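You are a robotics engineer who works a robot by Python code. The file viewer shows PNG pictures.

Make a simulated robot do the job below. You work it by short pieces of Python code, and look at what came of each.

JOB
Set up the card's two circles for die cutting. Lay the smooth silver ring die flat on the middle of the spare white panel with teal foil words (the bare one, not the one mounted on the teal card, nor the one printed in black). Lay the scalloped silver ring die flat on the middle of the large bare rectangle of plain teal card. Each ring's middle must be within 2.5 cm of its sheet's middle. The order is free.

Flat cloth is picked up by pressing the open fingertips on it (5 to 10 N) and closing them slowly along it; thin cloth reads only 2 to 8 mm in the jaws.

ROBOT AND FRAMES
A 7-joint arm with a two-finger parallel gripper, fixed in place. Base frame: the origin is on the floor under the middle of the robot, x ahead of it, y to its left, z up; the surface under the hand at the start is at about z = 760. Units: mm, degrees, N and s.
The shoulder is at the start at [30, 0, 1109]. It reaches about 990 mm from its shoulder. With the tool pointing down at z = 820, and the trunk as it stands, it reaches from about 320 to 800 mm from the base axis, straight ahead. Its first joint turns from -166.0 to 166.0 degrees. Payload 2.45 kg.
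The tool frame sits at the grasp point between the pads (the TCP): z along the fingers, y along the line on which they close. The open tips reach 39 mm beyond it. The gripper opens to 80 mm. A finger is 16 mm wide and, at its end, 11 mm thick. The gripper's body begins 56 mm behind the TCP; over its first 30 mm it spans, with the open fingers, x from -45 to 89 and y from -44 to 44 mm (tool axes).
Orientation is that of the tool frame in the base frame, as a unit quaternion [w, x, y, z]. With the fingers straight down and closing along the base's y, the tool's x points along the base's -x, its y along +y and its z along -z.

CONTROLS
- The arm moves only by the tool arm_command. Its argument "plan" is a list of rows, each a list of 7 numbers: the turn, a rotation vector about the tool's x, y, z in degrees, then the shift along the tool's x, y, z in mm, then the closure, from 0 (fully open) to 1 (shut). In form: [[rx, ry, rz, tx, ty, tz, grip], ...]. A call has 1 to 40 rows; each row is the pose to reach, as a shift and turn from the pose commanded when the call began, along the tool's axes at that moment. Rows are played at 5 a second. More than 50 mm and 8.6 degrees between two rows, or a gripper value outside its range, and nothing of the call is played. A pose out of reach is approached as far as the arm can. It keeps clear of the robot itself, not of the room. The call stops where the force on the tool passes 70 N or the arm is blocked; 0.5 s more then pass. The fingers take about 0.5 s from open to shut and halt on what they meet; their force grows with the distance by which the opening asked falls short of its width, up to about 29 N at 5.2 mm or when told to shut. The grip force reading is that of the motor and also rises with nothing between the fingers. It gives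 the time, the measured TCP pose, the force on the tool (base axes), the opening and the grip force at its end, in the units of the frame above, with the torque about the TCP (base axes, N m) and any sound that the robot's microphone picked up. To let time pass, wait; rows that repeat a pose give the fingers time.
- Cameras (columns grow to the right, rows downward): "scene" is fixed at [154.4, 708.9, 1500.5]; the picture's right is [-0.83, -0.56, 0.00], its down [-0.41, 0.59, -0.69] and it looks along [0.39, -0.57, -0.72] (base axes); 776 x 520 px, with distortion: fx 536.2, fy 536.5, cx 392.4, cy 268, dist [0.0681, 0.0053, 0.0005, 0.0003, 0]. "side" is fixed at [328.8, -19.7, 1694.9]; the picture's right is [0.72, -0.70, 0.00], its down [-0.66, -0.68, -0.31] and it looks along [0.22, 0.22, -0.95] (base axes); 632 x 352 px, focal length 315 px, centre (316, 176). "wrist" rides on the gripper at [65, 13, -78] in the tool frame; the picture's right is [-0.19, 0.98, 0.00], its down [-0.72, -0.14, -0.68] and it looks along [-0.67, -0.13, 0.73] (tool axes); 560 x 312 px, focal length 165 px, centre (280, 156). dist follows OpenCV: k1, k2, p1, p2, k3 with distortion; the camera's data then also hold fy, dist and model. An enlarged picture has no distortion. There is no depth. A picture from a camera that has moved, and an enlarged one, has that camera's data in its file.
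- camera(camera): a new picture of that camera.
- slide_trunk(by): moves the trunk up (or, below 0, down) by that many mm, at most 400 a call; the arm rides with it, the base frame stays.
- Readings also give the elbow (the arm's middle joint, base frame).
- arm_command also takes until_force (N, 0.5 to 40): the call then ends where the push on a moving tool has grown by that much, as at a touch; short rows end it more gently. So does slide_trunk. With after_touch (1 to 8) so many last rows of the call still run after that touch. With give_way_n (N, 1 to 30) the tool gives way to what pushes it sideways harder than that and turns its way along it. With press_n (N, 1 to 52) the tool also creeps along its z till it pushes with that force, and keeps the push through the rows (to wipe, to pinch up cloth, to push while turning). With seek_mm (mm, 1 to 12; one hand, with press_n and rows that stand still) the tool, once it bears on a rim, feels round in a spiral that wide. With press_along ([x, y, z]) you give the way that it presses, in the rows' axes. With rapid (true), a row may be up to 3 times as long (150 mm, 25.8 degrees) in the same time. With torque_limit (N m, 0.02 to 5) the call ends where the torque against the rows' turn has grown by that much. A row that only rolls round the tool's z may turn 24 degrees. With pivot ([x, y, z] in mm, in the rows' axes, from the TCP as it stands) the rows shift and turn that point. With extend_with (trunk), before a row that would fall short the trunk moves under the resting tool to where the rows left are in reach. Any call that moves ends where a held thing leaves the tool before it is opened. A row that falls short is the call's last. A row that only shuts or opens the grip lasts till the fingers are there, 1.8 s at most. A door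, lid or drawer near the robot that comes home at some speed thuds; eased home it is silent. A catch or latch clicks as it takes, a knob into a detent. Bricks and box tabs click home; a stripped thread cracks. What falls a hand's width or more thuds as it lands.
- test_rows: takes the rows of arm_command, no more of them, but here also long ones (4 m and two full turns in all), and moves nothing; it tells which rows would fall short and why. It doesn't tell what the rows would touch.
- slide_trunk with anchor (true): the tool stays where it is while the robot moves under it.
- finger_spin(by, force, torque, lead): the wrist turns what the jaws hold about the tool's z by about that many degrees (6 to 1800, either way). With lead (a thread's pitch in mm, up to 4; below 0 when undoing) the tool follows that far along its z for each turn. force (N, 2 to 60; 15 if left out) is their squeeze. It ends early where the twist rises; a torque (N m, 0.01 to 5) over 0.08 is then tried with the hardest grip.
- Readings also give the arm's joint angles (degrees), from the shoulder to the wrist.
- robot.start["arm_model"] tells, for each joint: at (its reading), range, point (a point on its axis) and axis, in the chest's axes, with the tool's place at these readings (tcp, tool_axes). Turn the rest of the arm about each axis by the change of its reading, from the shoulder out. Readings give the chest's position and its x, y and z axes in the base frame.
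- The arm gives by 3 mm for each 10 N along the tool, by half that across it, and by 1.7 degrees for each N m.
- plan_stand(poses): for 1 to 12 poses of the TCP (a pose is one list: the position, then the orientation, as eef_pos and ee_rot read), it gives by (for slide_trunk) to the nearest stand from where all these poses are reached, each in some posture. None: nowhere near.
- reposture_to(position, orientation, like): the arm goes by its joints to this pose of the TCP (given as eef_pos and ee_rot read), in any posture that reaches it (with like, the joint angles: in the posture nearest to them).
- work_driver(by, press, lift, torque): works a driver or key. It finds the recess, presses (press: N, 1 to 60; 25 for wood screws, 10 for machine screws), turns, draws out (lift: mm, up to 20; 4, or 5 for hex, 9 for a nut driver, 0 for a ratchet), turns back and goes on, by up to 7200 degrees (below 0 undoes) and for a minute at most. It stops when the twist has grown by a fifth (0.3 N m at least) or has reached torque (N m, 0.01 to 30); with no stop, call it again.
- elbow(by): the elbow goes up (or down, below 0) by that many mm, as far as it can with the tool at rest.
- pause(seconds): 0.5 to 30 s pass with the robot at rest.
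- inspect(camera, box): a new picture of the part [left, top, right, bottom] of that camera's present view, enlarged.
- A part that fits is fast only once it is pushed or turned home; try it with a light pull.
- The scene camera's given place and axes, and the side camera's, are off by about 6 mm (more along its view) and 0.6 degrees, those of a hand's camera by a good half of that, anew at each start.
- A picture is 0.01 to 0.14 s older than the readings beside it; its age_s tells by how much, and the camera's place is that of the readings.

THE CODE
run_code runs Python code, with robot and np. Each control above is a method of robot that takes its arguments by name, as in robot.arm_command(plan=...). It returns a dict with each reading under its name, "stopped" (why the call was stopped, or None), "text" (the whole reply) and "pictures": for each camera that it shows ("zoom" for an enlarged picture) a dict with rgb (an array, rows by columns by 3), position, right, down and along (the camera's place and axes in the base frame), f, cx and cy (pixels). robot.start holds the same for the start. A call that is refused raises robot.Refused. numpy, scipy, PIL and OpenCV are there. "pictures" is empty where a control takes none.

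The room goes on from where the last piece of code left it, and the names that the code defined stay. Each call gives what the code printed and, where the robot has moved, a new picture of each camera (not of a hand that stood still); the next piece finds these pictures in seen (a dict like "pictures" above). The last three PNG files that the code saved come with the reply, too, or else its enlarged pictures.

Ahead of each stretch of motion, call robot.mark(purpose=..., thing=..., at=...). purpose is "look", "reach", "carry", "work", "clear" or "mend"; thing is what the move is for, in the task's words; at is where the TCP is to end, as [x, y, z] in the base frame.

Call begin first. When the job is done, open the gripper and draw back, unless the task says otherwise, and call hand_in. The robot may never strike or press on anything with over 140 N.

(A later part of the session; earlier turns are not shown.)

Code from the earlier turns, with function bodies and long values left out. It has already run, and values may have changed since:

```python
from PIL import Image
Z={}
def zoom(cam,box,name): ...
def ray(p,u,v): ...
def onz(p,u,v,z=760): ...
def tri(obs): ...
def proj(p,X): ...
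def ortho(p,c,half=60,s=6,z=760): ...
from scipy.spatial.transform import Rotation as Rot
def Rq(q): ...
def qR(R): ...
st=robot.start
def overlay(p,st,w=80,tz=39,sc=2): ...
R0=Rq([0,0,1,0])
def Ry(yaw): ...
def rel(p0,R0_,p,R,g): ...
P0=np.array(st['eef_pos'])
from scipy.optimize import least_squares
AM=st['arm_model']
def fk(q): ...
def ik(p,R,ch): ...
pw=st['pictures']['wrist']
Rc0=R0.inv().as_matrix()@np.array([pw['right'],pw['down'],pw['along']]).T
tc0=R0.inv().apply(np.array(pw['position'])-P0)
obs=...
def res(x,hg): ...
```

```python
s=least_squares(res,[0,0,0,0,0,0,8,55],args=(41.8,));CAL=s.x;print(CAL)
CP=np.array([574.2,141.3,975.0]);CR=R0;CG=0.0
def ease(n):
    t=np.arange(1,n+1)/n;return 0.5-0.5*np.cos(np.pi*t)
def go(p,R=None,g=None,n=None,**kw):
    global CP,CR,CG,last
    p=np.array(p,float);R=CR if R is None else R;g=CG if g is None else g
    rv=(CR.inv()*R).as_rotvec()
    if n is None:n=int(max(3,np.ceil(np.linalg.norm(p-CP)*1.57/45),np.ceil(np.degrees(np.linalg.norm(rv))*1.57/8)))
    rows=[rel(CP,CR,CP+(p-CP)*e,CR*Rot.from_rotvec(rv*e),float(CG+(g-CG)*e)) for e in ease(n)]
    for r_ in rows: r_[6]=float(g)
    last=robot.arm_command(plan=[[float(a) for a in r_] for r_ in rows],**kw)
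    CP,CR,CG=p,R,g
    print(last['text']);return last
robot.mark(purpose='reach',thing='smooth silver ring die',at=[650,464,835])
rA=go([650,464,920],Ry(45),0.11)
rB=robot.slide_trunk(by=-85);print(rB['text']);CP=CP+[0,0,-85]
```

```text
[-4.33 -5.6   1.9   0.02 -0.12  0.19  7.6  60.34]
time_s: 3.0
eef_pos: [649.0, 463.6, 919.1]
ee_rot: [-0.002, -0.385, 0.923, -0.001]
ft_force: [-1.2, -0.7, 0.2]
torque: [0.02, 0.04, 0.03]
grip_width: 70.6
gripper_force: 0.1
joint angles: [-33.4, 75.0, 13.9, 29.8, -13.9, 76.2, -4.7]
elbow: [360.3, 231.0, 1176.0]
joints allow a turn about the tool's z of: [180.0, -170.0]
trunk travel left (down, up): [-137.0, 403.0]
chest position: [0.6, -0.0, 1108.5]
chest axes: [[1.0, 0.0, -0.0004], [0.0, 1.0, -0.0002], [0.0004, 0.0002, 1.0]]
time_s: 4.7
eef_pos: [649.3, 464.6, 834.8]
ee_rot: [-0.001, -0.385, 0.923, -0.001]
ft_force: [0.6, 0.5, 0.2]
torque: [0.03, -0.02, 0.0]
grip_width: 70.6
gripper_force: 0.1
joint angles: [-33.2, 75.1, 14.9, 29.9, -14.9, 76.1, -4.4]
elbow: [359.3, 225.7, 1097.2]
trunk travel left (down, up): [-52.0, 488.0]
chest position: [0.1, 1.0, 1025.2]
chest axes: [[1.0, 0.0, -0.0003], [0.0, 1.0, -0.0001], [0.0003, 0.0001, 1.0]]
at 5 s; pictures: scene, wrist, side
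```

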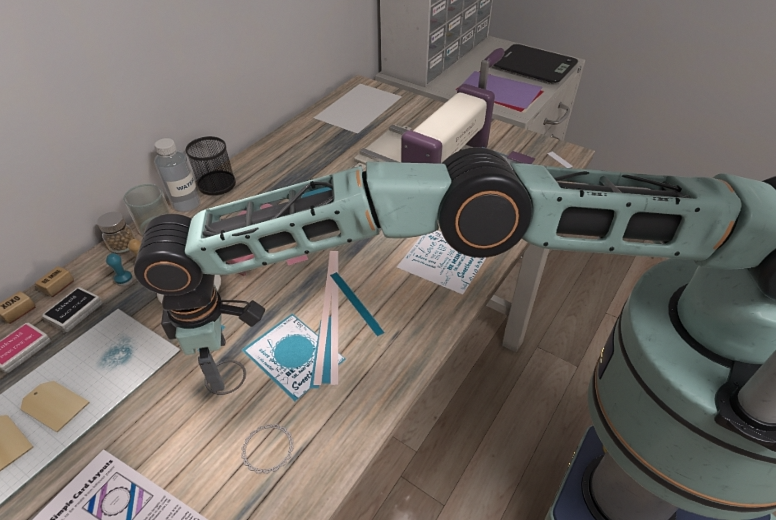

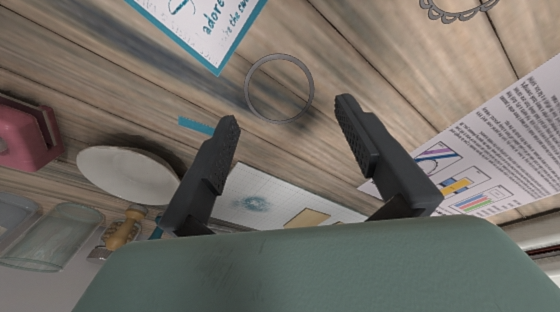

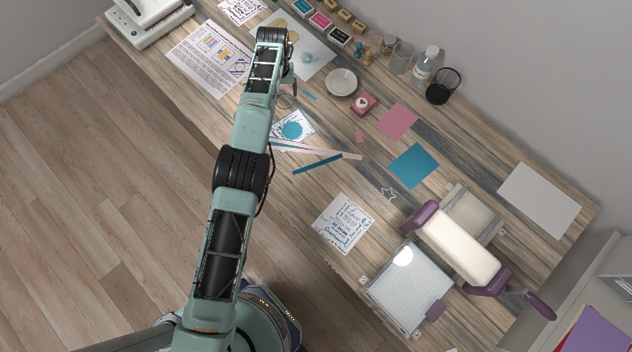

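```python
def big(k,sc=2,gam=True):
    im=Image.fromarray(np.array(Z[k]['rgb'],dtype=np.uint8));im=im.resize((im.width*sc,im.height*sc),Image.BICUBIC)
    if gam: im=im.point(lambda v:int(min(255,255*(v/200)**0.8)))
    im.save(k+'.png')
for r in(st,rA):
    print(Rq(r['ee_rot']).inv().apply(r['pictures']['wrist']['position']-np.array(r['eef_pos'])))
zoom('wrist',[215,45,355,135],'h1');big('h1')
print(Rq(rB['ee_rot']).inv().apply(Z['h1']['position']-np.array(rB['eef_pos'])))
zoom('wrist',[205,105,257,135],'h4');big('h4');zoom('wrist',[322,84,374,114],'h5');big('h5')
```

```text
[ 65.7  14.7 -76.7]
Traceback (most recent call last):
  File "code11", line 7, in <module>
    print(Rq(r['ee_rot']).inv().apply(r['pictures']['wrist']['position']-np.array(r['eef_pos'])))
                                      ~~~~~~~~~~~~~^^^^^^^^^
KeyError: 'wrist'
at 5 s; pictures: none, as the robot has not moved
```

```python
zoom('wrist',[215,45,355,135],'h1');big('h1')
print(Rq(rB['ee_rot']).inv().apply(Z['h1']['position']-np.array(rB['eef_pos'])))
zoom('wrist',[205,105,257,135],'h4');big('h4');zoom('wrist',[322,84,374,114],'h5');big('h5')
```

```text
h1 (312, 560, 3) {'position': array([596. , 427.3, 912.5]), 'right': array([-0.56,  0.83, -0.  ]), 'down': array([0.61, 0.41, 0.68]), 'along': array([ 0.56,  0.38, -0.73]), 'f': 571.3, 'cx': 262.7, 'cy': 384.8, 'age_s': 0.036}
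[ 64.21  11.55 -77.54]
h4 (312, 560, 3) {'position': array([596. , 427.3, 912.5]), 'right': array([-0.56,  0.83, -0.  ]), 'down': array([0.61, 0.41, 0.68]), 'along': array([ 0.56,  0.38, -0.73]), 'f': 1714.0, 'cx': 789.6, 'cy': 530.4, 'age_s': 0.036}
h5 (312, 560, 3) {'position': array([596. , 427.3, 912.5]), 'right': array([-0.56,  0.83, -0.  ]), 'down': array([0.61, 0.41, 0.68]), 'along': array([ 0.56,  0.38, -0.73]), 'f': 1714.0, 'cx': -427.2, 'cy': 748.8, 'age_s': 0.036}
at 5 s; pictures: h1.png, h4.png, h5.png
```

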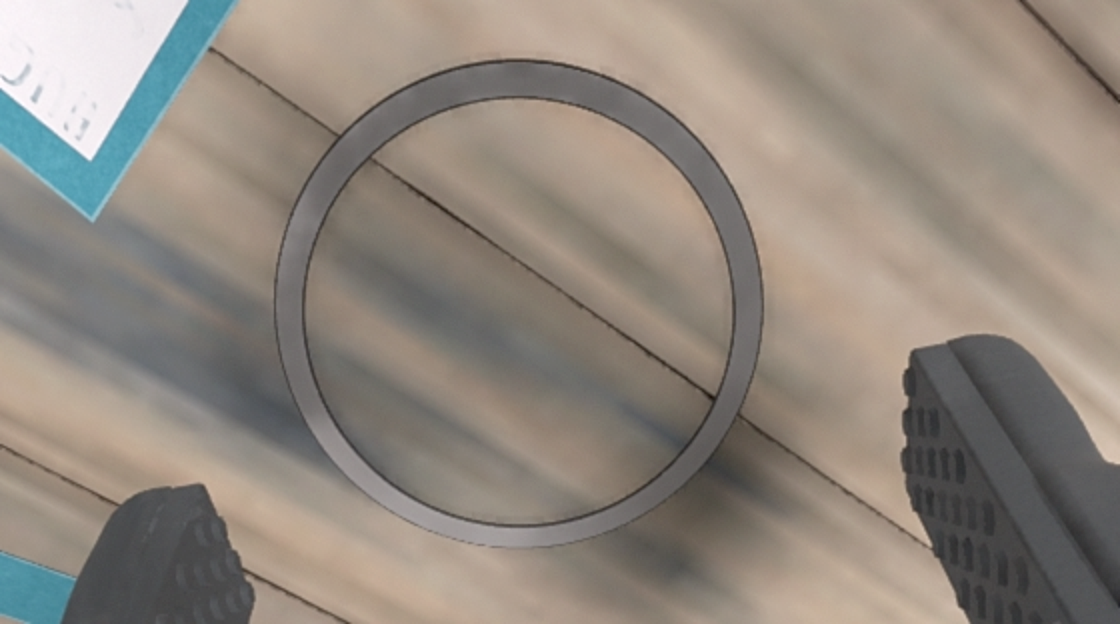

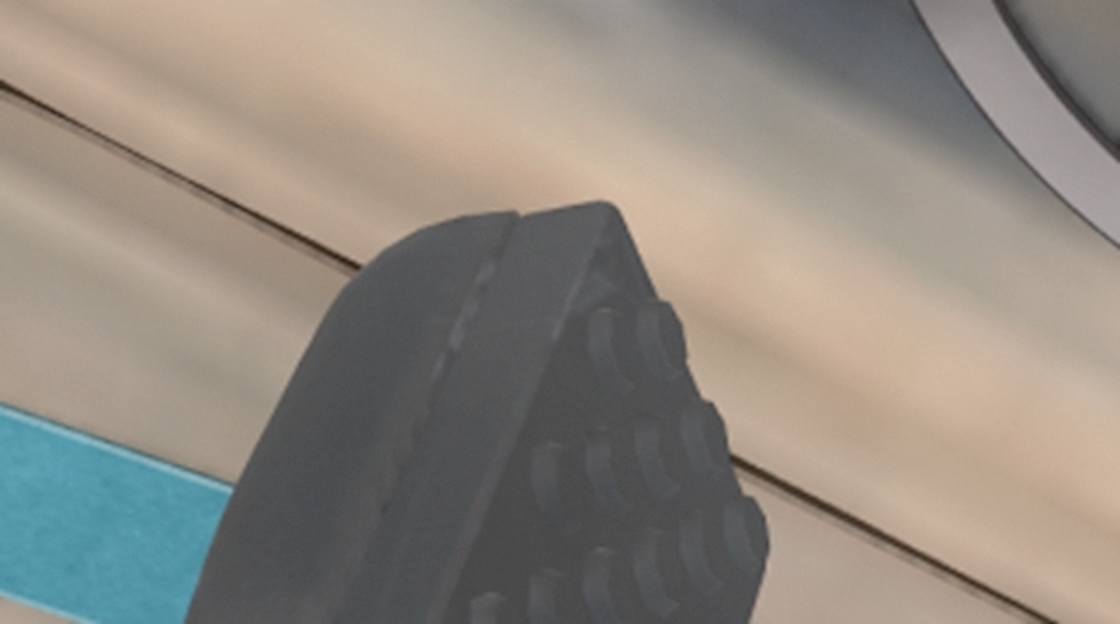

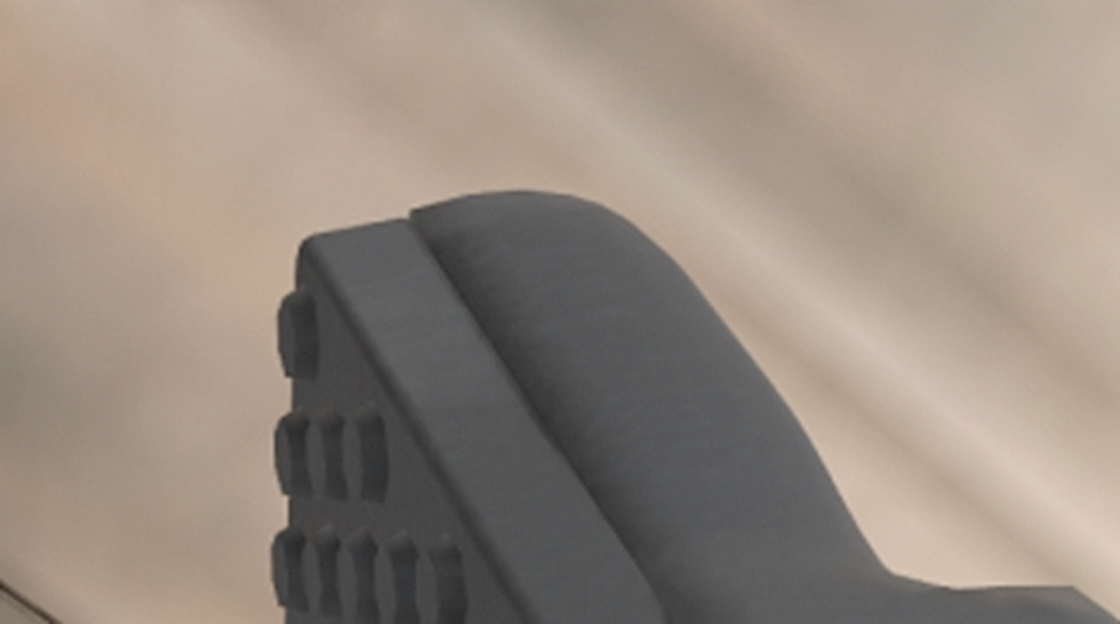

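```python
TC=tc0+CAL[:3];RC=Rot.from_rotvec(CAL[3:6],degrees=True).as_matrix()@Rc0
def toolcam(p):
    q=dict(p);q['position']=TC;q['right'],q['down'],q['along']=RC[:,0],RC[:,1],RC[:,2];return q
def basecam(p,pos,R):
    q=dict(p);q['position']=R.apply(TC)+pos;M=R.as_matrix()@RC;q['right'],q['down'],q['along']=M[:,0],M[:,1],M[:,2];return q
def onx(p,u,v,x):
    o,d=ray(toolcam(p),u,v);return o+d*(x-o[0])/d[0]
print(onx(Z['g4'],255,93.5,7.6),onx(Z['g5'],211,90,7.6))
print(onx(Z['h4'],612/2,204/2,7.6),onx(Z['h5'],302/2,241/2,7.6))
def circ(P):
    P=np.array(P);A=np.c_[2*P[:,:2],np.ones(len(P))];s=np.linalg.lstsq(A,(P[:,:2]**2).sum(1),rcond=None)[0]
    r=np.sqrt(s[2]+s[0]**2+s[1]**2);return s[:2],2*r,np.std(np.linalg.norm(P[:,:2]-s[:2],axis=1)-r)
a=np.linspace(0,2*np.pi,24,endpoint=False)
uv=np.c_[519+244.5*np.cos(a),303+244.5*np.sin(a)]/2
pb=basecam(Z['h1'],np.array(rB['eef_pos']),Rq(rB['ee_rot']))
for z in(757,759,761,763):
    print(z,circ([onz(pb,u,v,z) for u,v in uv]),onz(pb,47,110.5,z))
p0=basecam(Z['w1'],np.array([574.2,141.8,975]),R0)
print(tri([(p0,128,248),(pb,47,110.5)]))
```

```text
[  7.6  -41.9   39.34] [ 7.6  41.89 39.28]
[  7.6  -37.29  36.45] [ 7.6  37.3  36.49]
757 (array([652.34, 461.56]), np.float64(65.42440382407032), np.float64(0.053089322690886266)) [669.87 408.72 757.  ]
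759 (array([651.65, 461.11]), np.float64(64.56778601637825), np.float64(0.052394211133767396)) [668.95 408.97 759.  ]
761 (array([650.96, 460.67]), np.float64(63.71116820866329), np.float64(0.05169909957665455)) [668.03 409.22 761.  ]
763 (array([650.27, 460.22]), np.float64(62.854550400995805), np.float64(0.05100398801952817)) [667.11 409.46 763.  ]
(array([666.8, 409.6, 764.4]), array([0.3, 0.3]))
at 5 s; pictures: none, as the robot has not moved
```

```python
robot.mark(purpose='reach',thing='smooth silver ring die',at=[651,460.5,796])
rC=go(CP+[1.5,-4.0,-28],g=0.155,n=4)
def touch(d,n,F=2.5):
    global last,CP
    last=robot.arm_command(plan=[[0,0,0,0,0,float(d*(i+1)/n),float(CG)] for i in range(n)],until_force=F)
    print(last['text']);return last
rD=touch(18,12,2.5)
zoom('wrist',[205,60,365,160],'i1');big('i1')
zoom('scene',[180,340,300,420],'i2')
```

```text
time_s: 6.0
eef_pos: [650.2, 460.1, 807.8]
ee_rot: [-0.001, -0.385, 0.923, -0.001]
ft_force: [0.6, 0.6, 0.4]
torque: [-0.01, 0.0, 0.0]
grip_width: 68.1
gripper_force: 0.1
joint angles: [-32.8, 76.7, 14.7, 30.9, -15.0, 73.4, -4.5]
elbow: [363.9, 227.7, 1082.5]
joints allow a turn about the tool's z of: [180.0, -170.0]
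trunk travel left (down, up): [-52.0, 488.0]
chest position: [0.2, 1.0, 1025.3]
chest axes: [[1.0, 0.0, -0.0004], [0.0, 1.0, -0.0002], [0.0004, 0.0002, 1.0]]
time_s: 8.6
eef_pos: [650.6, 459.8, 794.4]
ee_rot: [-0.001, -0.385, 0.923, -0.001]
ft_force: [-1.0, -0.6, 1.6]
torque: [0.02, 0.0, 0.01]
grip_width: 67.9
gripper_force: 0.1
joint angles: [-32.8, 77.6, 14.6, 31.1, -15.0, 72.5, -4.6]
elbow: [362.9, 227.2, 1077.0]
joints allow a turn about the tool's z of: [180.0, -170.0]
trunk travel left (down, up): [-55.0, 485.0]
chest position: [0.0, 0.9, 1025.3]
chest axes: [[1.0, 0.0, -0.0002], [0.0, 1.0, -0.0001], [0.0002, 0.0001, 1.0]]
stopped in row 10: the force on the tool changed by as much as was asked; the commanded pose now lies on the row's line, as far along as the tool got
i1 (312, 560, 3) {'position': array([595.4, 422.8, 872.1]), 'right': array([-0.56,  0.83,  0.  ]), 'down': array([0.61, 0.41, 0.68]), 'along': array([ 0.56,  0.38, -0.73]), 'f': 514.2, 'cx': 264.4, 'cy': 299.5, 'age_s': 0.029}
i2 (519, 776, 3) {'position': array([ 154.4,  708.9, 1500.5]), 'right': array([-0.83, -0.56,  0.  ]), 'down': array([-0.41,  0.59, -0.69]), 'along': array([ 0.39, -0.57, -0.72]), 'f': 3495.6, 'cx': 1371.3, 'cy': -463.5, 'age_s': 0.044}
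at 9 s; pictures: scene, wrist, side, i1.png, i2.png
```

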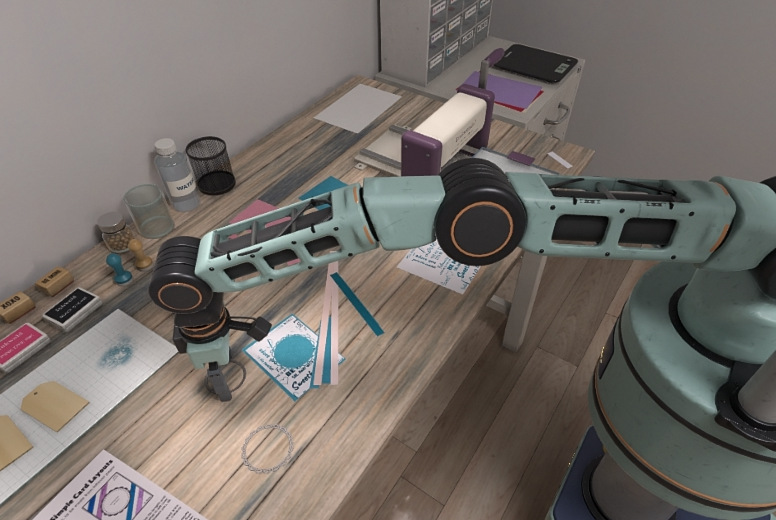

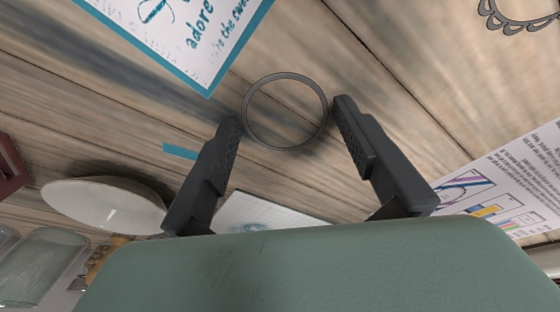

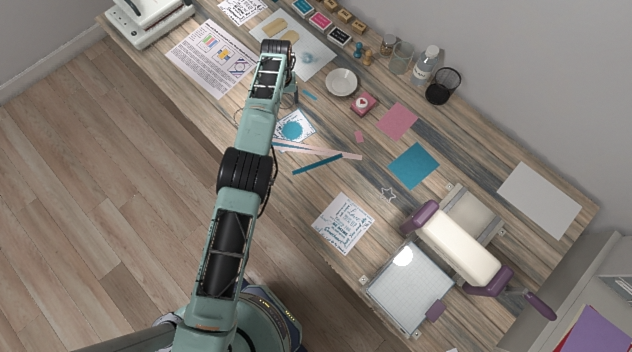

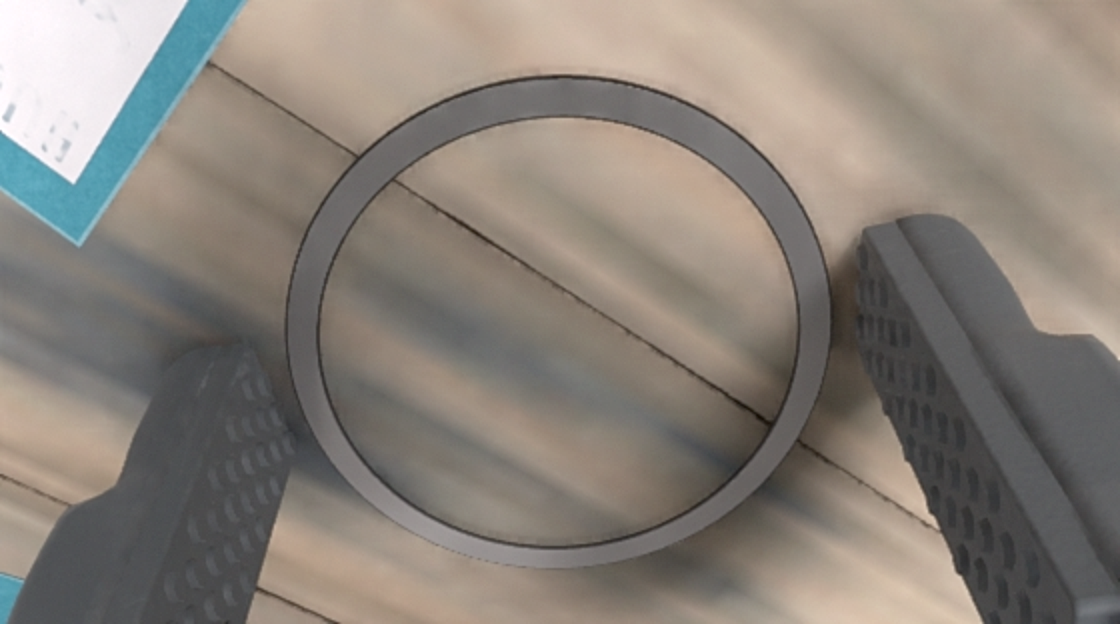

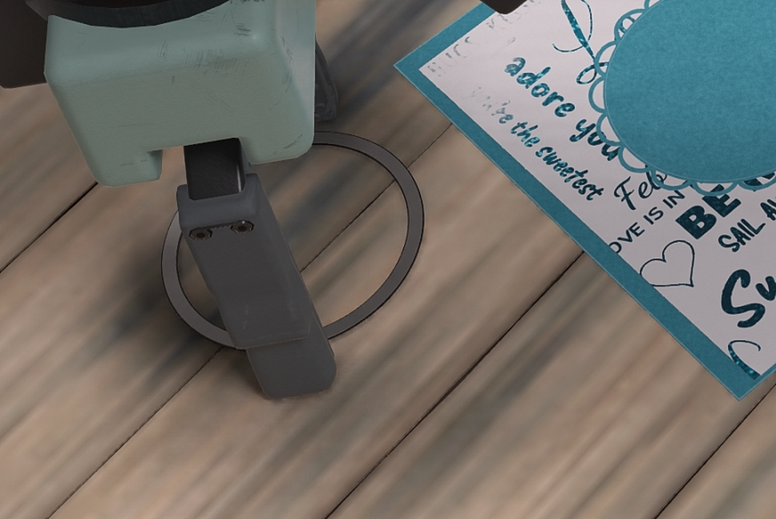

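```python
def ell(l,t,r,b,sc=2):
    return np.c_[(l+r)/2+(r-l)/2*np.cos(a),(t+b)/2+(b-t)/2*np.sin(a)]/sc
print(onx(Z['i1'],245/2,340/2,7.6),onx(Z['i1'],862/2,229/2,7.6))
for z in(34.5,35.5): print(z,circ([onz(toolcam(Z['i1']),u,v,z) for u,v in ell(286,76,832,569)]))
robot.mark(purpose='reach',thing='smooth silver ring die',at=[650.6,459.8,792.5])
rE=robot.arm_command(plan=[[0,0,0,0,0,z,g] for z,g in[(1.2,.155),(1.8,.195),(2.4,.235),(2.9,.275),(3.0,.315),(3.0,.315)]]);print(rE['text'])
CG=.315
zoom('wrist',[205,60,365,160],'j1');big('j1')
```

```text
[  7.6  -36.52  36.65] [ 7.6  35.58 35.45]
34.5 (array([-2.12, -0.03]), np.float64(64.68959832706321), np.float64(0.23232569383549126))
35.5 (array([-2.7 , -0.11]), np.float64(65.28145145953242), np.float64(0.23445127033009894))
time_s: 11.3
eef_pos: [650.7, 460.8, 792.8]
ee_rot: [-0.002, -0.385, 0.923, -0.001]
ft_force: [0.3, 0.2, 0.3]
torque: [-0.03, 0.0, 0.0]
grip_width: 52.3
gripper_force: 0.0
joint angles: [-33.0, 78.3, 14.6, 29.9, -15.0, 72.9, -4.7]
elbow: [365.0, 230.5, 1070.5]
joints allow a turn about the tool's z of: [180.0, -170.0]
trunk travel left (down, up): [-55.0, 485.0]
chest position: [0.2, 1.0, 1025.3]
chest axes: [[1.0, 0.0, -0.0004], [0.0, 1.0, -0.0002], [0.0004, 0.0002, 1.0]]
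j1 (312, 560, 3) {'position': array([596.4, 424. , 869.5]), 'right': array([-0.56,  0.83,  0.  ]), 'down': array([0.61, 0.41, 0.68]), 'along': array([ 0.56,  0.38, -0.74]), 'f': 514.2, 'cx': 264.4, 'cy': 299.5, 'age_s': 0.039}
at 11 s; pictures: scene, wrist, side, j1.png
```

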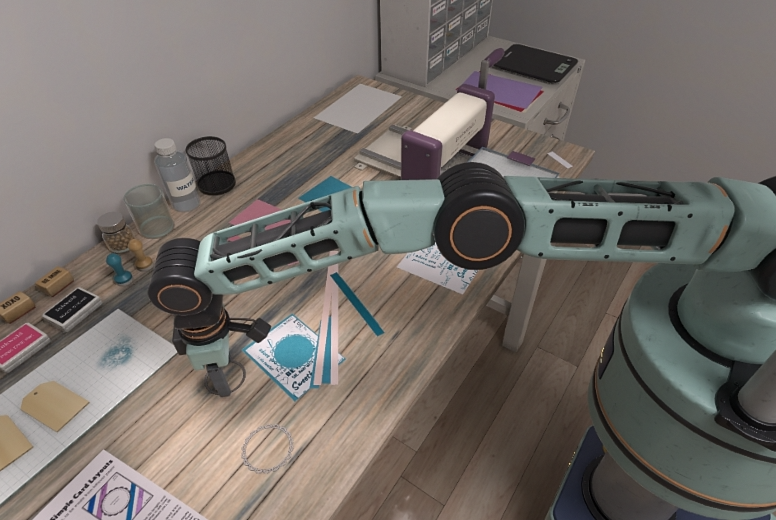

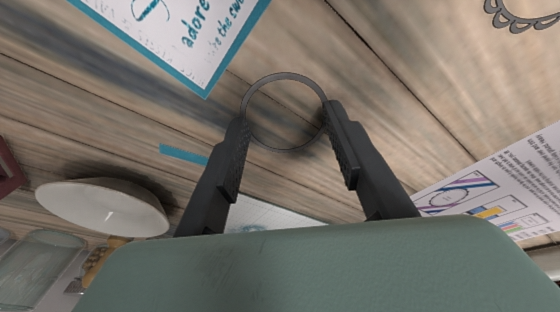

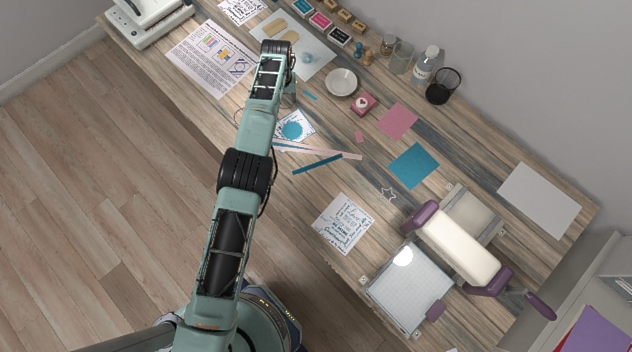

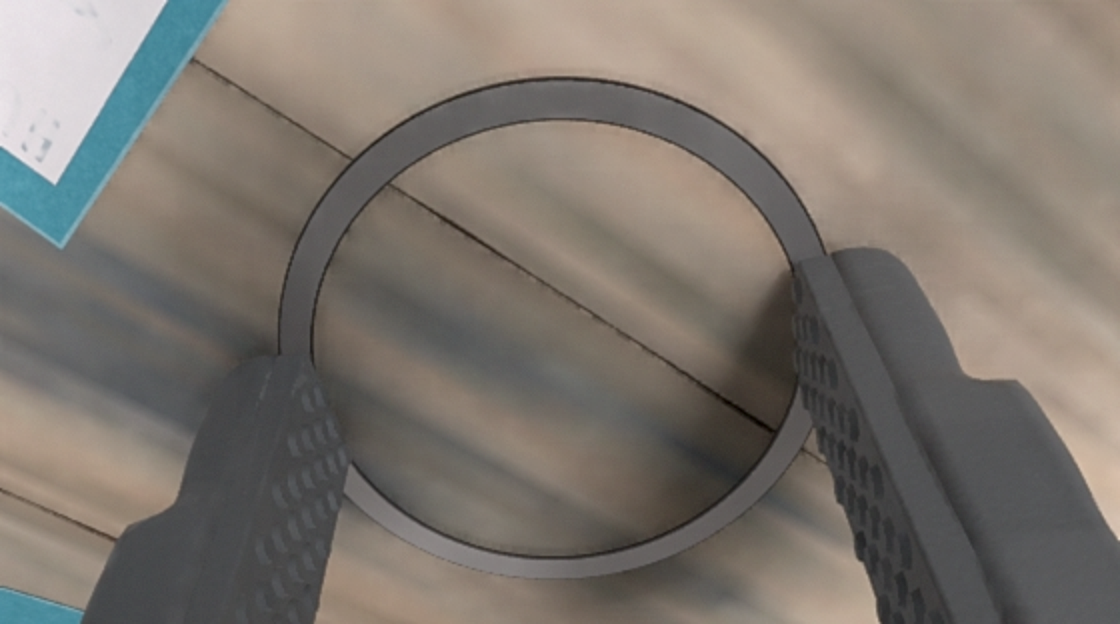

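```python
print(onx(Z['j1'],312/2,355/2,7.6),onx(Z['j1'],796/2,263/2,7.6))
for z in(31,32,33,34): print(z,circ([onz(toolcam(Z['j1']),u,v,z) for u,v in ell(279,77,836,579)]))
zoom('wrist',[222,105,274,135],'j4');big('j4');zoom('wrist',[302,90,354,120],'j5');big('j5')
zoom('scene',[190,355,260,405],'j2')
```

```text
[  7.6  -26.96  29.83] [ 7.6  27.51 30.45]
31 (array([-1.  , -0.08]), np.float64(64.27746002340263), np.float64(0.22968624986858535))
32 (array([-1.59, -0.17]), np.float64(64.88499695842268), np.float64(0.23185719564352042))
33 (array([-2.18, -0.25]), np.float64(65.49253389344275), np.float64(0.2340281414184561))
34 (array([-2.77, -0.34]), np.float64(66.10007082846282), np.float64(0.23619908719339197))
j4 (312, 560, 3) {'position': array([596.4, 424. , 869.5]), 'right': array([-0.56,  0.83,  0.  ]), 'down': array([0.61, 0.41, 0.68]), 'along': array([ 0.56,  0.38, -0.74]), 'f': 1714.0, 'cx': 612.8, 'cy': 530.4, 'age_s': 0.039}
j5 (312, 560, 3) {'position': array([596.4, 424. , 869.5]), 'right': array([-0.56,  0.83,  0.  ]), 'down': array([0.61, 0.41, 0.68]), 'along': array([ 0.56,  0.38, -0.74]), 'f': 1714.0, 'cx': -219.2, 'cy': 686.4, 'age_s': 0.039}
j2 (519, 776, 3) {'position': array([ 154.4,  708.9, 1500.5]), 'right': array([-0.83, -0.56,  0.  ]), 'down': array([-0.41,  0.59, -0.69]), 'along': array([ 0.39, -0.57, -0.72]), 'f': 5594.1, 'cx': 2116.7, 'cy': -896.3, 'age_s': 0.02}
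at 11 s; pictures: j4.png, j5.png, j2.png
```

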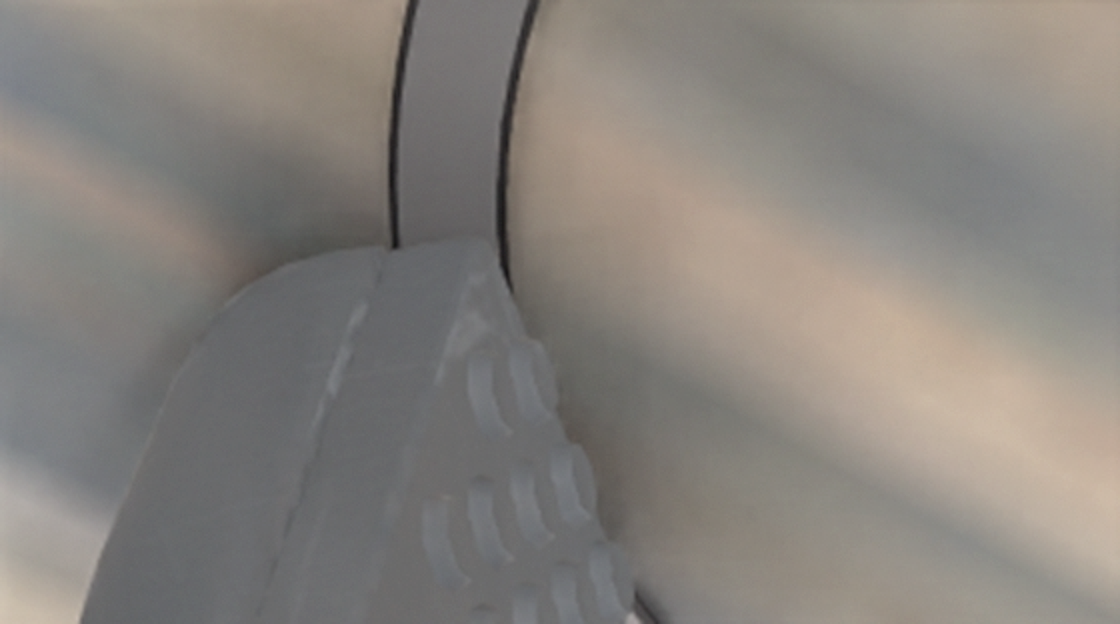

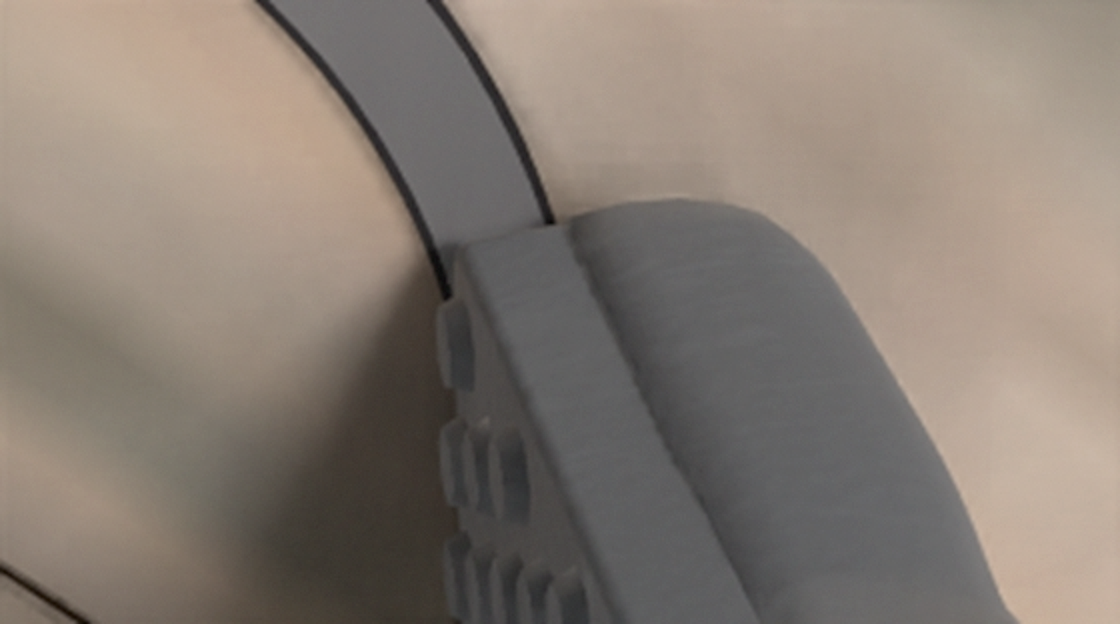

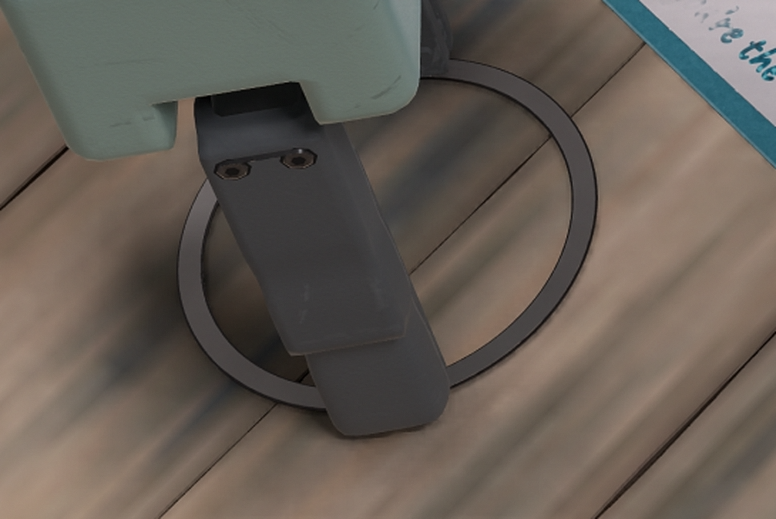

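```python
print(Rq(rE['ee_rot']).as_matrix()[2]*57.3)
robot.mark(purpose='mend',thing='smooth silver ring die',at=[651.4,461.5,793.5])
g1=1-65.6/80
rF=robot.arm_command(plan=[[0,0,0,x,0,z,g] for x,z,g in[(0,-4,.315),(-.5,-7,.315),(-1,-7.5,g1),(-1,-7,g1),(-1,-6,g1),(-1,-4,g1),(-1,-2,g1),(-1,-0.3,g1),(-1,1.0,g1)]]);print(rF['text'])
CG=g1
zoom('wrist',[205,60,365,160],'k1');big('k1')
zoom('wrist',[216,105,268,135],'k4');big('k4');zoom('wrist',[308,90,360,120],'k5');big('k5')
```

```text
[  0.26  -0.02 -57.3 ]
time_s: 13.6
eef_pos: [651.5, 461.4, 794.4]
ee_rot: [0.0, -0.384, 0.923, 0.0]
ft_force: [1.0, -0.6, 5.0]
torque: [0.04, 0.01, -0.01]
grip_width: 64.8
gripper_force: 0.0
joint angles: [-33.0, 78.4, 14.6, 29.4, -14.9, 73.1, -4.8]
elbow: [365.0, 230.5, 1070.5]
joints allow a turn about the tool's z of: [180.0, -170.0]
trunk travel left (down, up): [-55.0, 485.0]
chest position: [-0.1, 0.8, 1025.4]
chest axes: [[1.0, 0.0, -0.0001], [0.0, 1.0, 0.0], [0.0001, 0.0, 1.0]]
k1 (312, 560, 3) {'position': array([597.4, 425.9, 871.3]), 'right': array([-0.56,  0.83, -0.  ]), 'down': array([0.61, 0.41, 0.68]), 'along': array([ 0.57,  0.38, -0.73]), 'f': 514.2, 'cx': 264.4, 'cy': 299.5, 'age_s': 0.039}
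k4 (312, 560, 3) {'position': array([597.4, 425.9, 871.3]), 'right': array([-0.56,  0.83, -0.  ]), 'down': array([0.61, 0.41, 0.68]), 'along': array([ 0.57,  0.38, -0.73]), 'f': 1714.0, 'cx': 675.2, 'cy': 530.4, 'age_s': 0.039}
k5 (312, 560, 3) {'position': array([597.4, 425.9, 871.3]), 'right': array([-0.56,  0.83, -0.  ]), 'down': array([0.61, 0.41, 0.68]), 'along': array([ 0.57,  0.38, -0.73]), 'f': 1714.0, 'cx': -281.6, 'cy': 686.4, 'age_s': 0.039}
at 14 s; pictures: scene, wrist, side, k1.png, k4.png, k5.png
```

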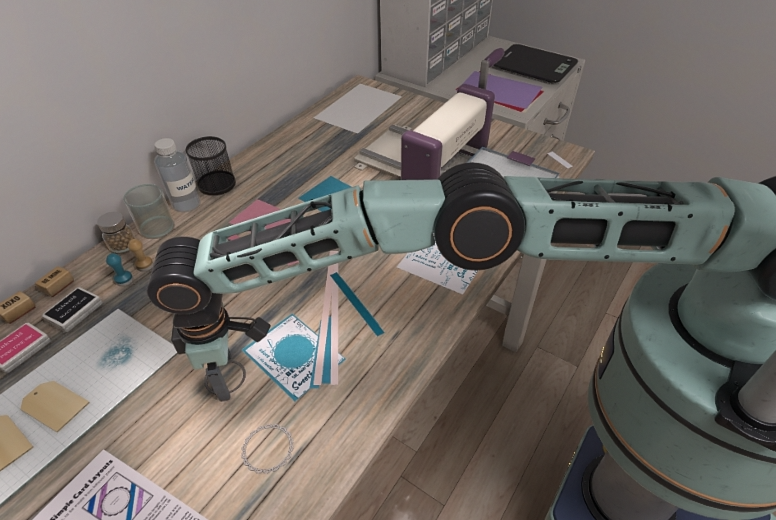

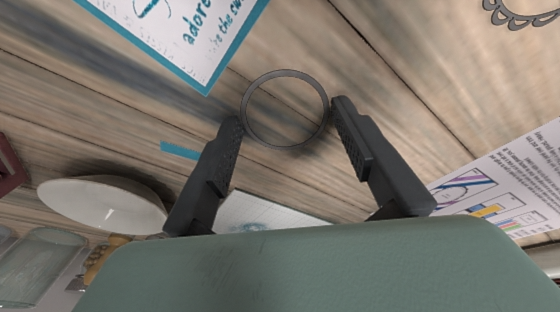

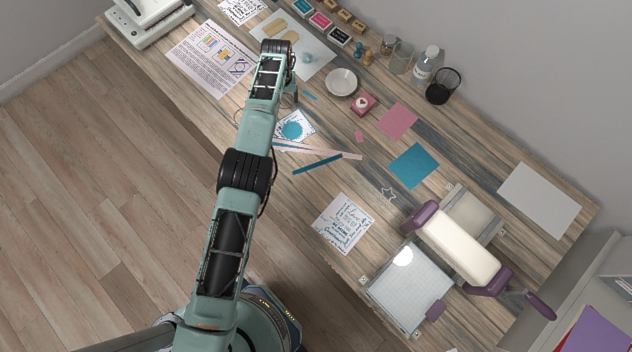

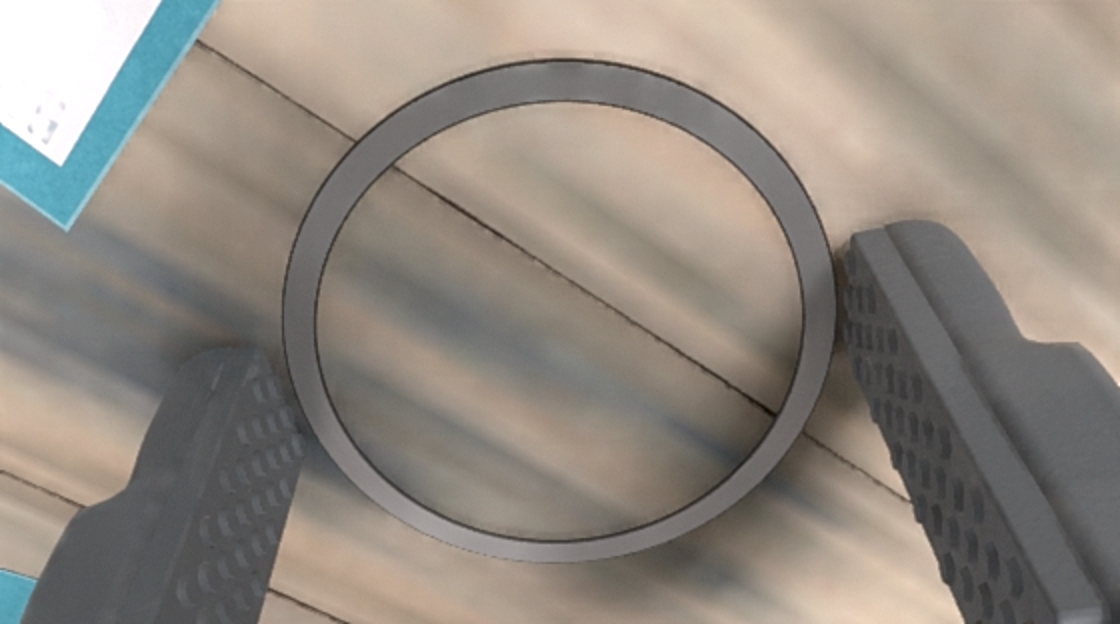

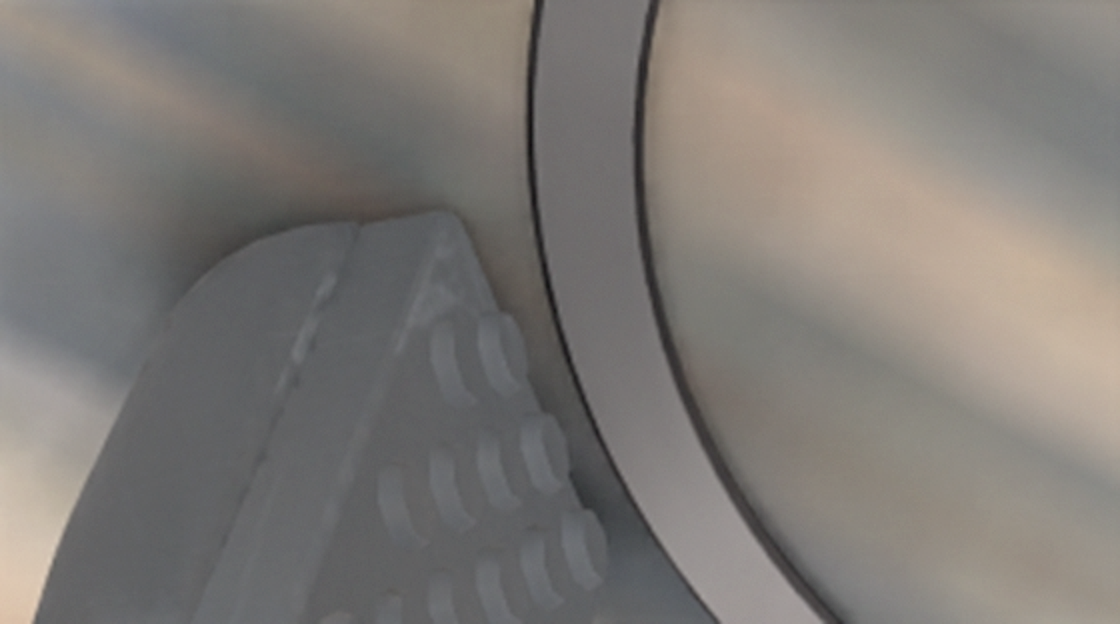

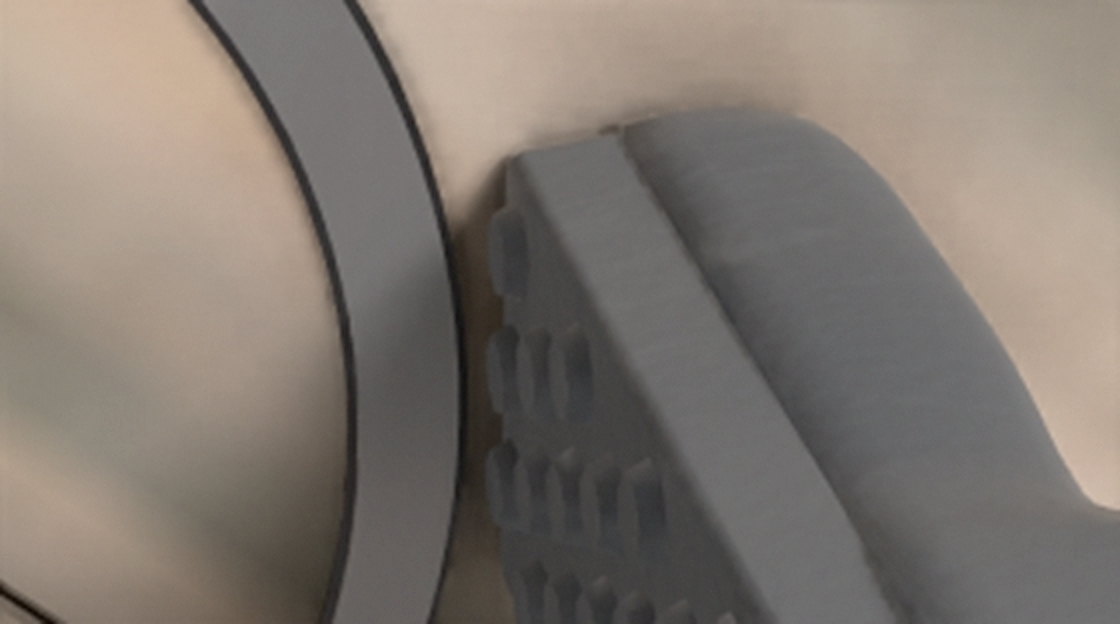

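```python
robot.mark(purpose='reach',thing='smooth silver ring die',at=[651.5,461.4,793])
g2=1-62.3/80;g3=1-59/80
rG=robot.arm_command(plan=[[0,0,0,0,0,z,g] for z,g in[(2,g1),(3.5,g1),(4,g2),(4.3,g2),(4.6,g3),(4.6,g3)]]);print(rG['text'])
CG=g3
zoom('wrist',[205,60,365,160],'l1');big('l1')
zoom('wrist',[216,105,268,135],'l4');big('l4');zoom('wrist',[308,90,360,120],'l5');big('l5')
```

```text
time_s: 15.7
eef_pos: [651.2, 460.5, 793.0]
ee_rot: [0.001, -0.382, 0.924, 0.0]
ft_force: [-0.5, 0.3, 12.5]
torque: [-0.1, 0.07, 0.06]
grip_width: 63.4
gripper_force: 16.8
joint angles: [-33.0, 78.4, 14.5, 29.6, -14.9, 72.8, -4.5]
elbow: [364.4, 229.8, 1069.9]
joints allow a turn about the tool's z of: [180.0, -170.0]
trunk travel left (down, up): [-55.0, 485.0]
chest position: [0.4, 0.2, 1025.8]
chest axes: [[1.0, 0.0, 0.0005], [0.0, 1.0, 0.0004], [-0.0005, -0.0004, 1.0]]
l1 (312, 560, 3) {'position': array([596.5, 424.2, 869.7]), 'right': array([-0.56,  0.83, -0.  ]), 'down': array([0.61, 0.41, 0.68]), 'along': array([ 0.57,  0.38, -0.73]), 'f': 514.2, 'cx': 264.4, 'cy': 299.5, 'age_s': 0.038}
l4 (312, 560, 3) {'position': array([596.5, 424.2, 869.7]), 'right': array([-0.56,  0.83, -0.  ]), 'down': array([0.61, 0.41, 0.68]), 'along': array([ 0.57,  0.38, -0.73]), 'f': 1714.0, 'cx': 675.2, 'cy': 530.4, 'age_s': 0.038}
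l5 (312, 560, 3) {'position': array([596.5, 424.2, 869.7]), 'right': array([-0.56,  0.83, -0.  ]), 'down': array([0.61, 0.41, 0.68]), 'along': array([ 0.57,  0.38, -0.73]), 'f': 1714.0, 'cx': -281.6, 'cy': 686.4, 'age_s': 0.038}
at 16 s; pictures: scene, wrist, side, l1.png, l4.png, l5.png
```

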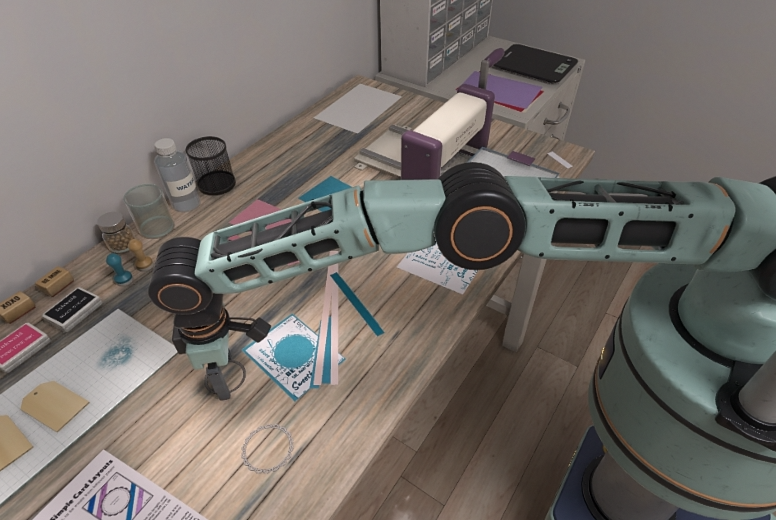

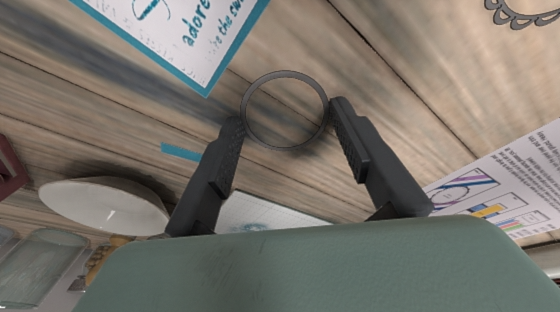

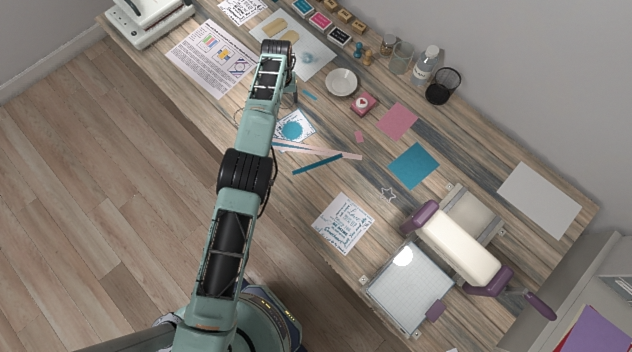

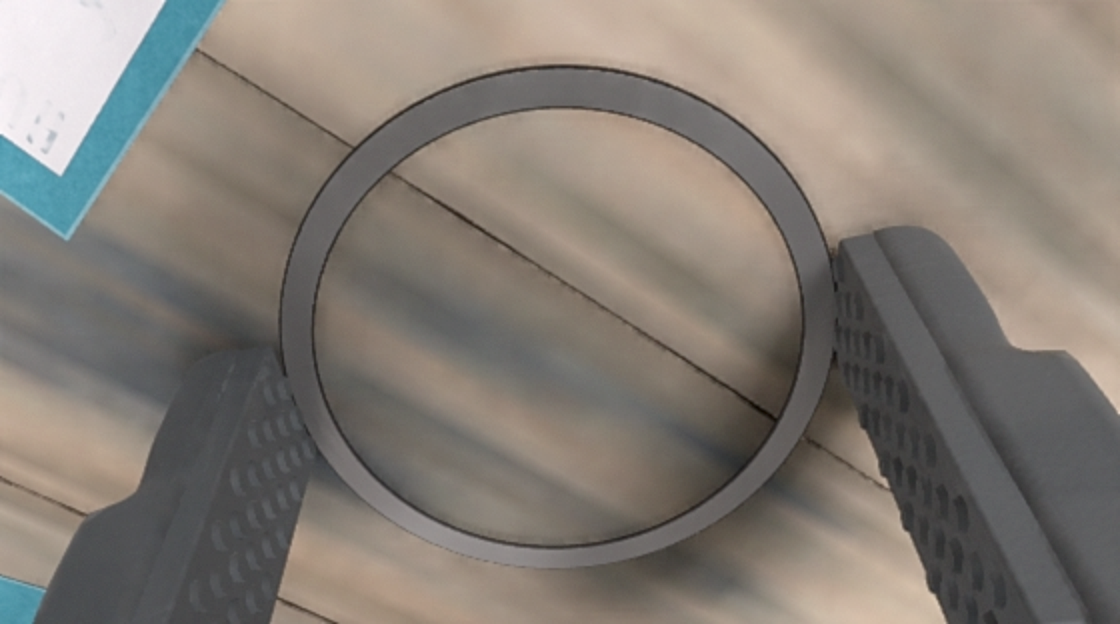

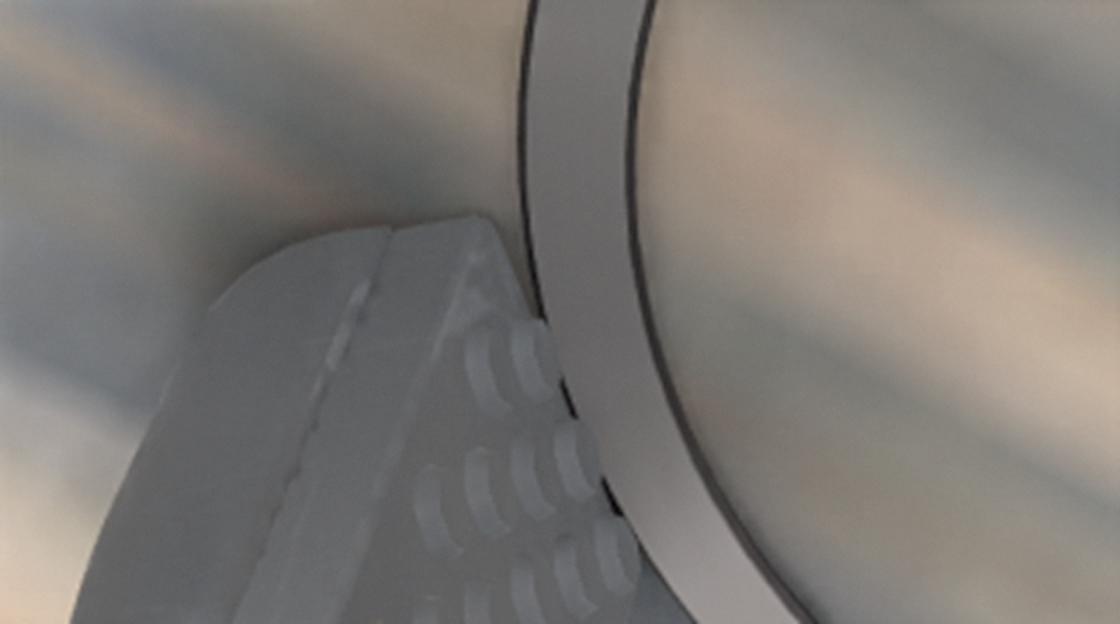

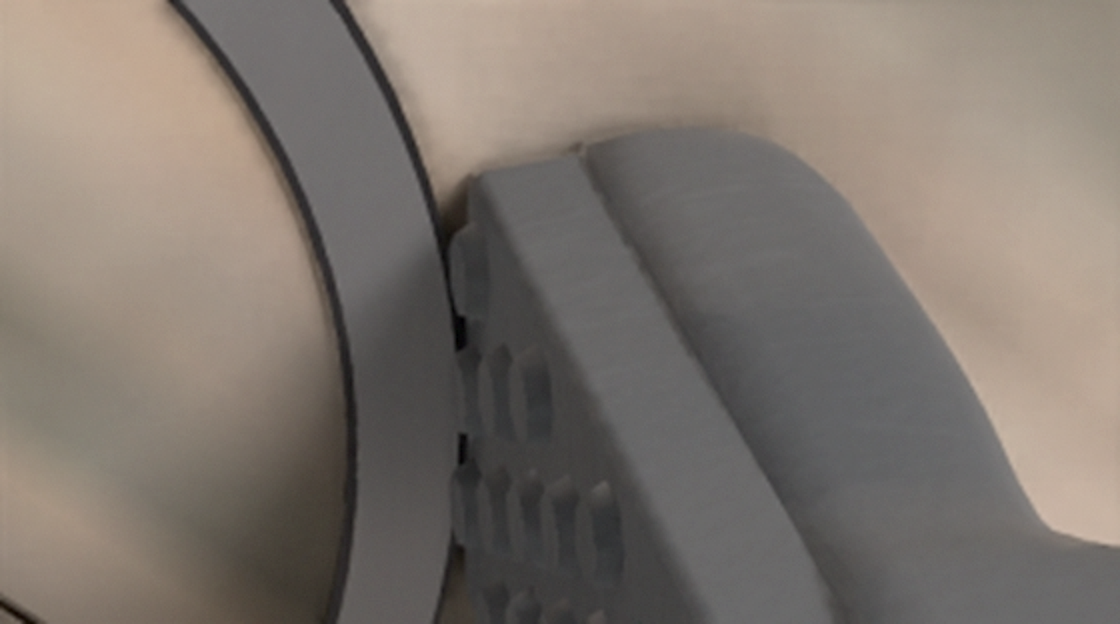

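```python
robot.mark(purpose='carry',thing='smooth silver ring die',at=[648,455,825])
CP=np.array([651.3,461,786.8])
rows=[rel(CP,CR,CP+d,CR,CG) for d in([0,0,3],[0,0,7],[0,0,12],[0,0,20],[-1,-2,30],[-3,-6,38])]
rH=robot.arm_command(plan=[[float(x) for x in r_] for r_ in rows]);print(rH['text']);CP=CP+[-3,-6,38]
zoom('wrist',[205,60,365,160],'m1');big('m1')
```

```text
time_s: 17.4
eef_pos: [648.5, 454.8, 823.7]
ee_rot: [0.002, -0.38, 0.925, 0.001]
ft_force: [0.2, -0.6, 0.4]
torque: [0.01, 0.02, -0.02]
grip_width: 63.4
gripper_force: 17.3
joint angles: [-32.1, 73.2, 14.5, 35.8, -14.6, 71.9, -3.8]
elbow: [362.5, 221.4, 1106.8]
joints allow a turn about the tool's z of: [190.0, -170.0]
trunk travel left (down, up): [-55.0, 485.0]
chest position: [0.3, -0.1, 1025.9]
chest axes: [[1.0, 0.0, -0.0004], [0.0, 1.0, -0.0002], [0.0004, 0.0002, 1.0]]
m1 (312, 560, 3) {'position': array([593.5, 419. , 900.6]), 'right': array([-0.55,  0.83, -0.  ]), 'down': array([0.61, 0.4 , 0.68]), 'along': array([ 0.57,  0.38, -0.73]), 'f': 514.2, 'cx': 264.4, 'cy': 299.5, 'age_s': 0.021}
at 17 s; pictures: scene, wrist, side, m1.png
```

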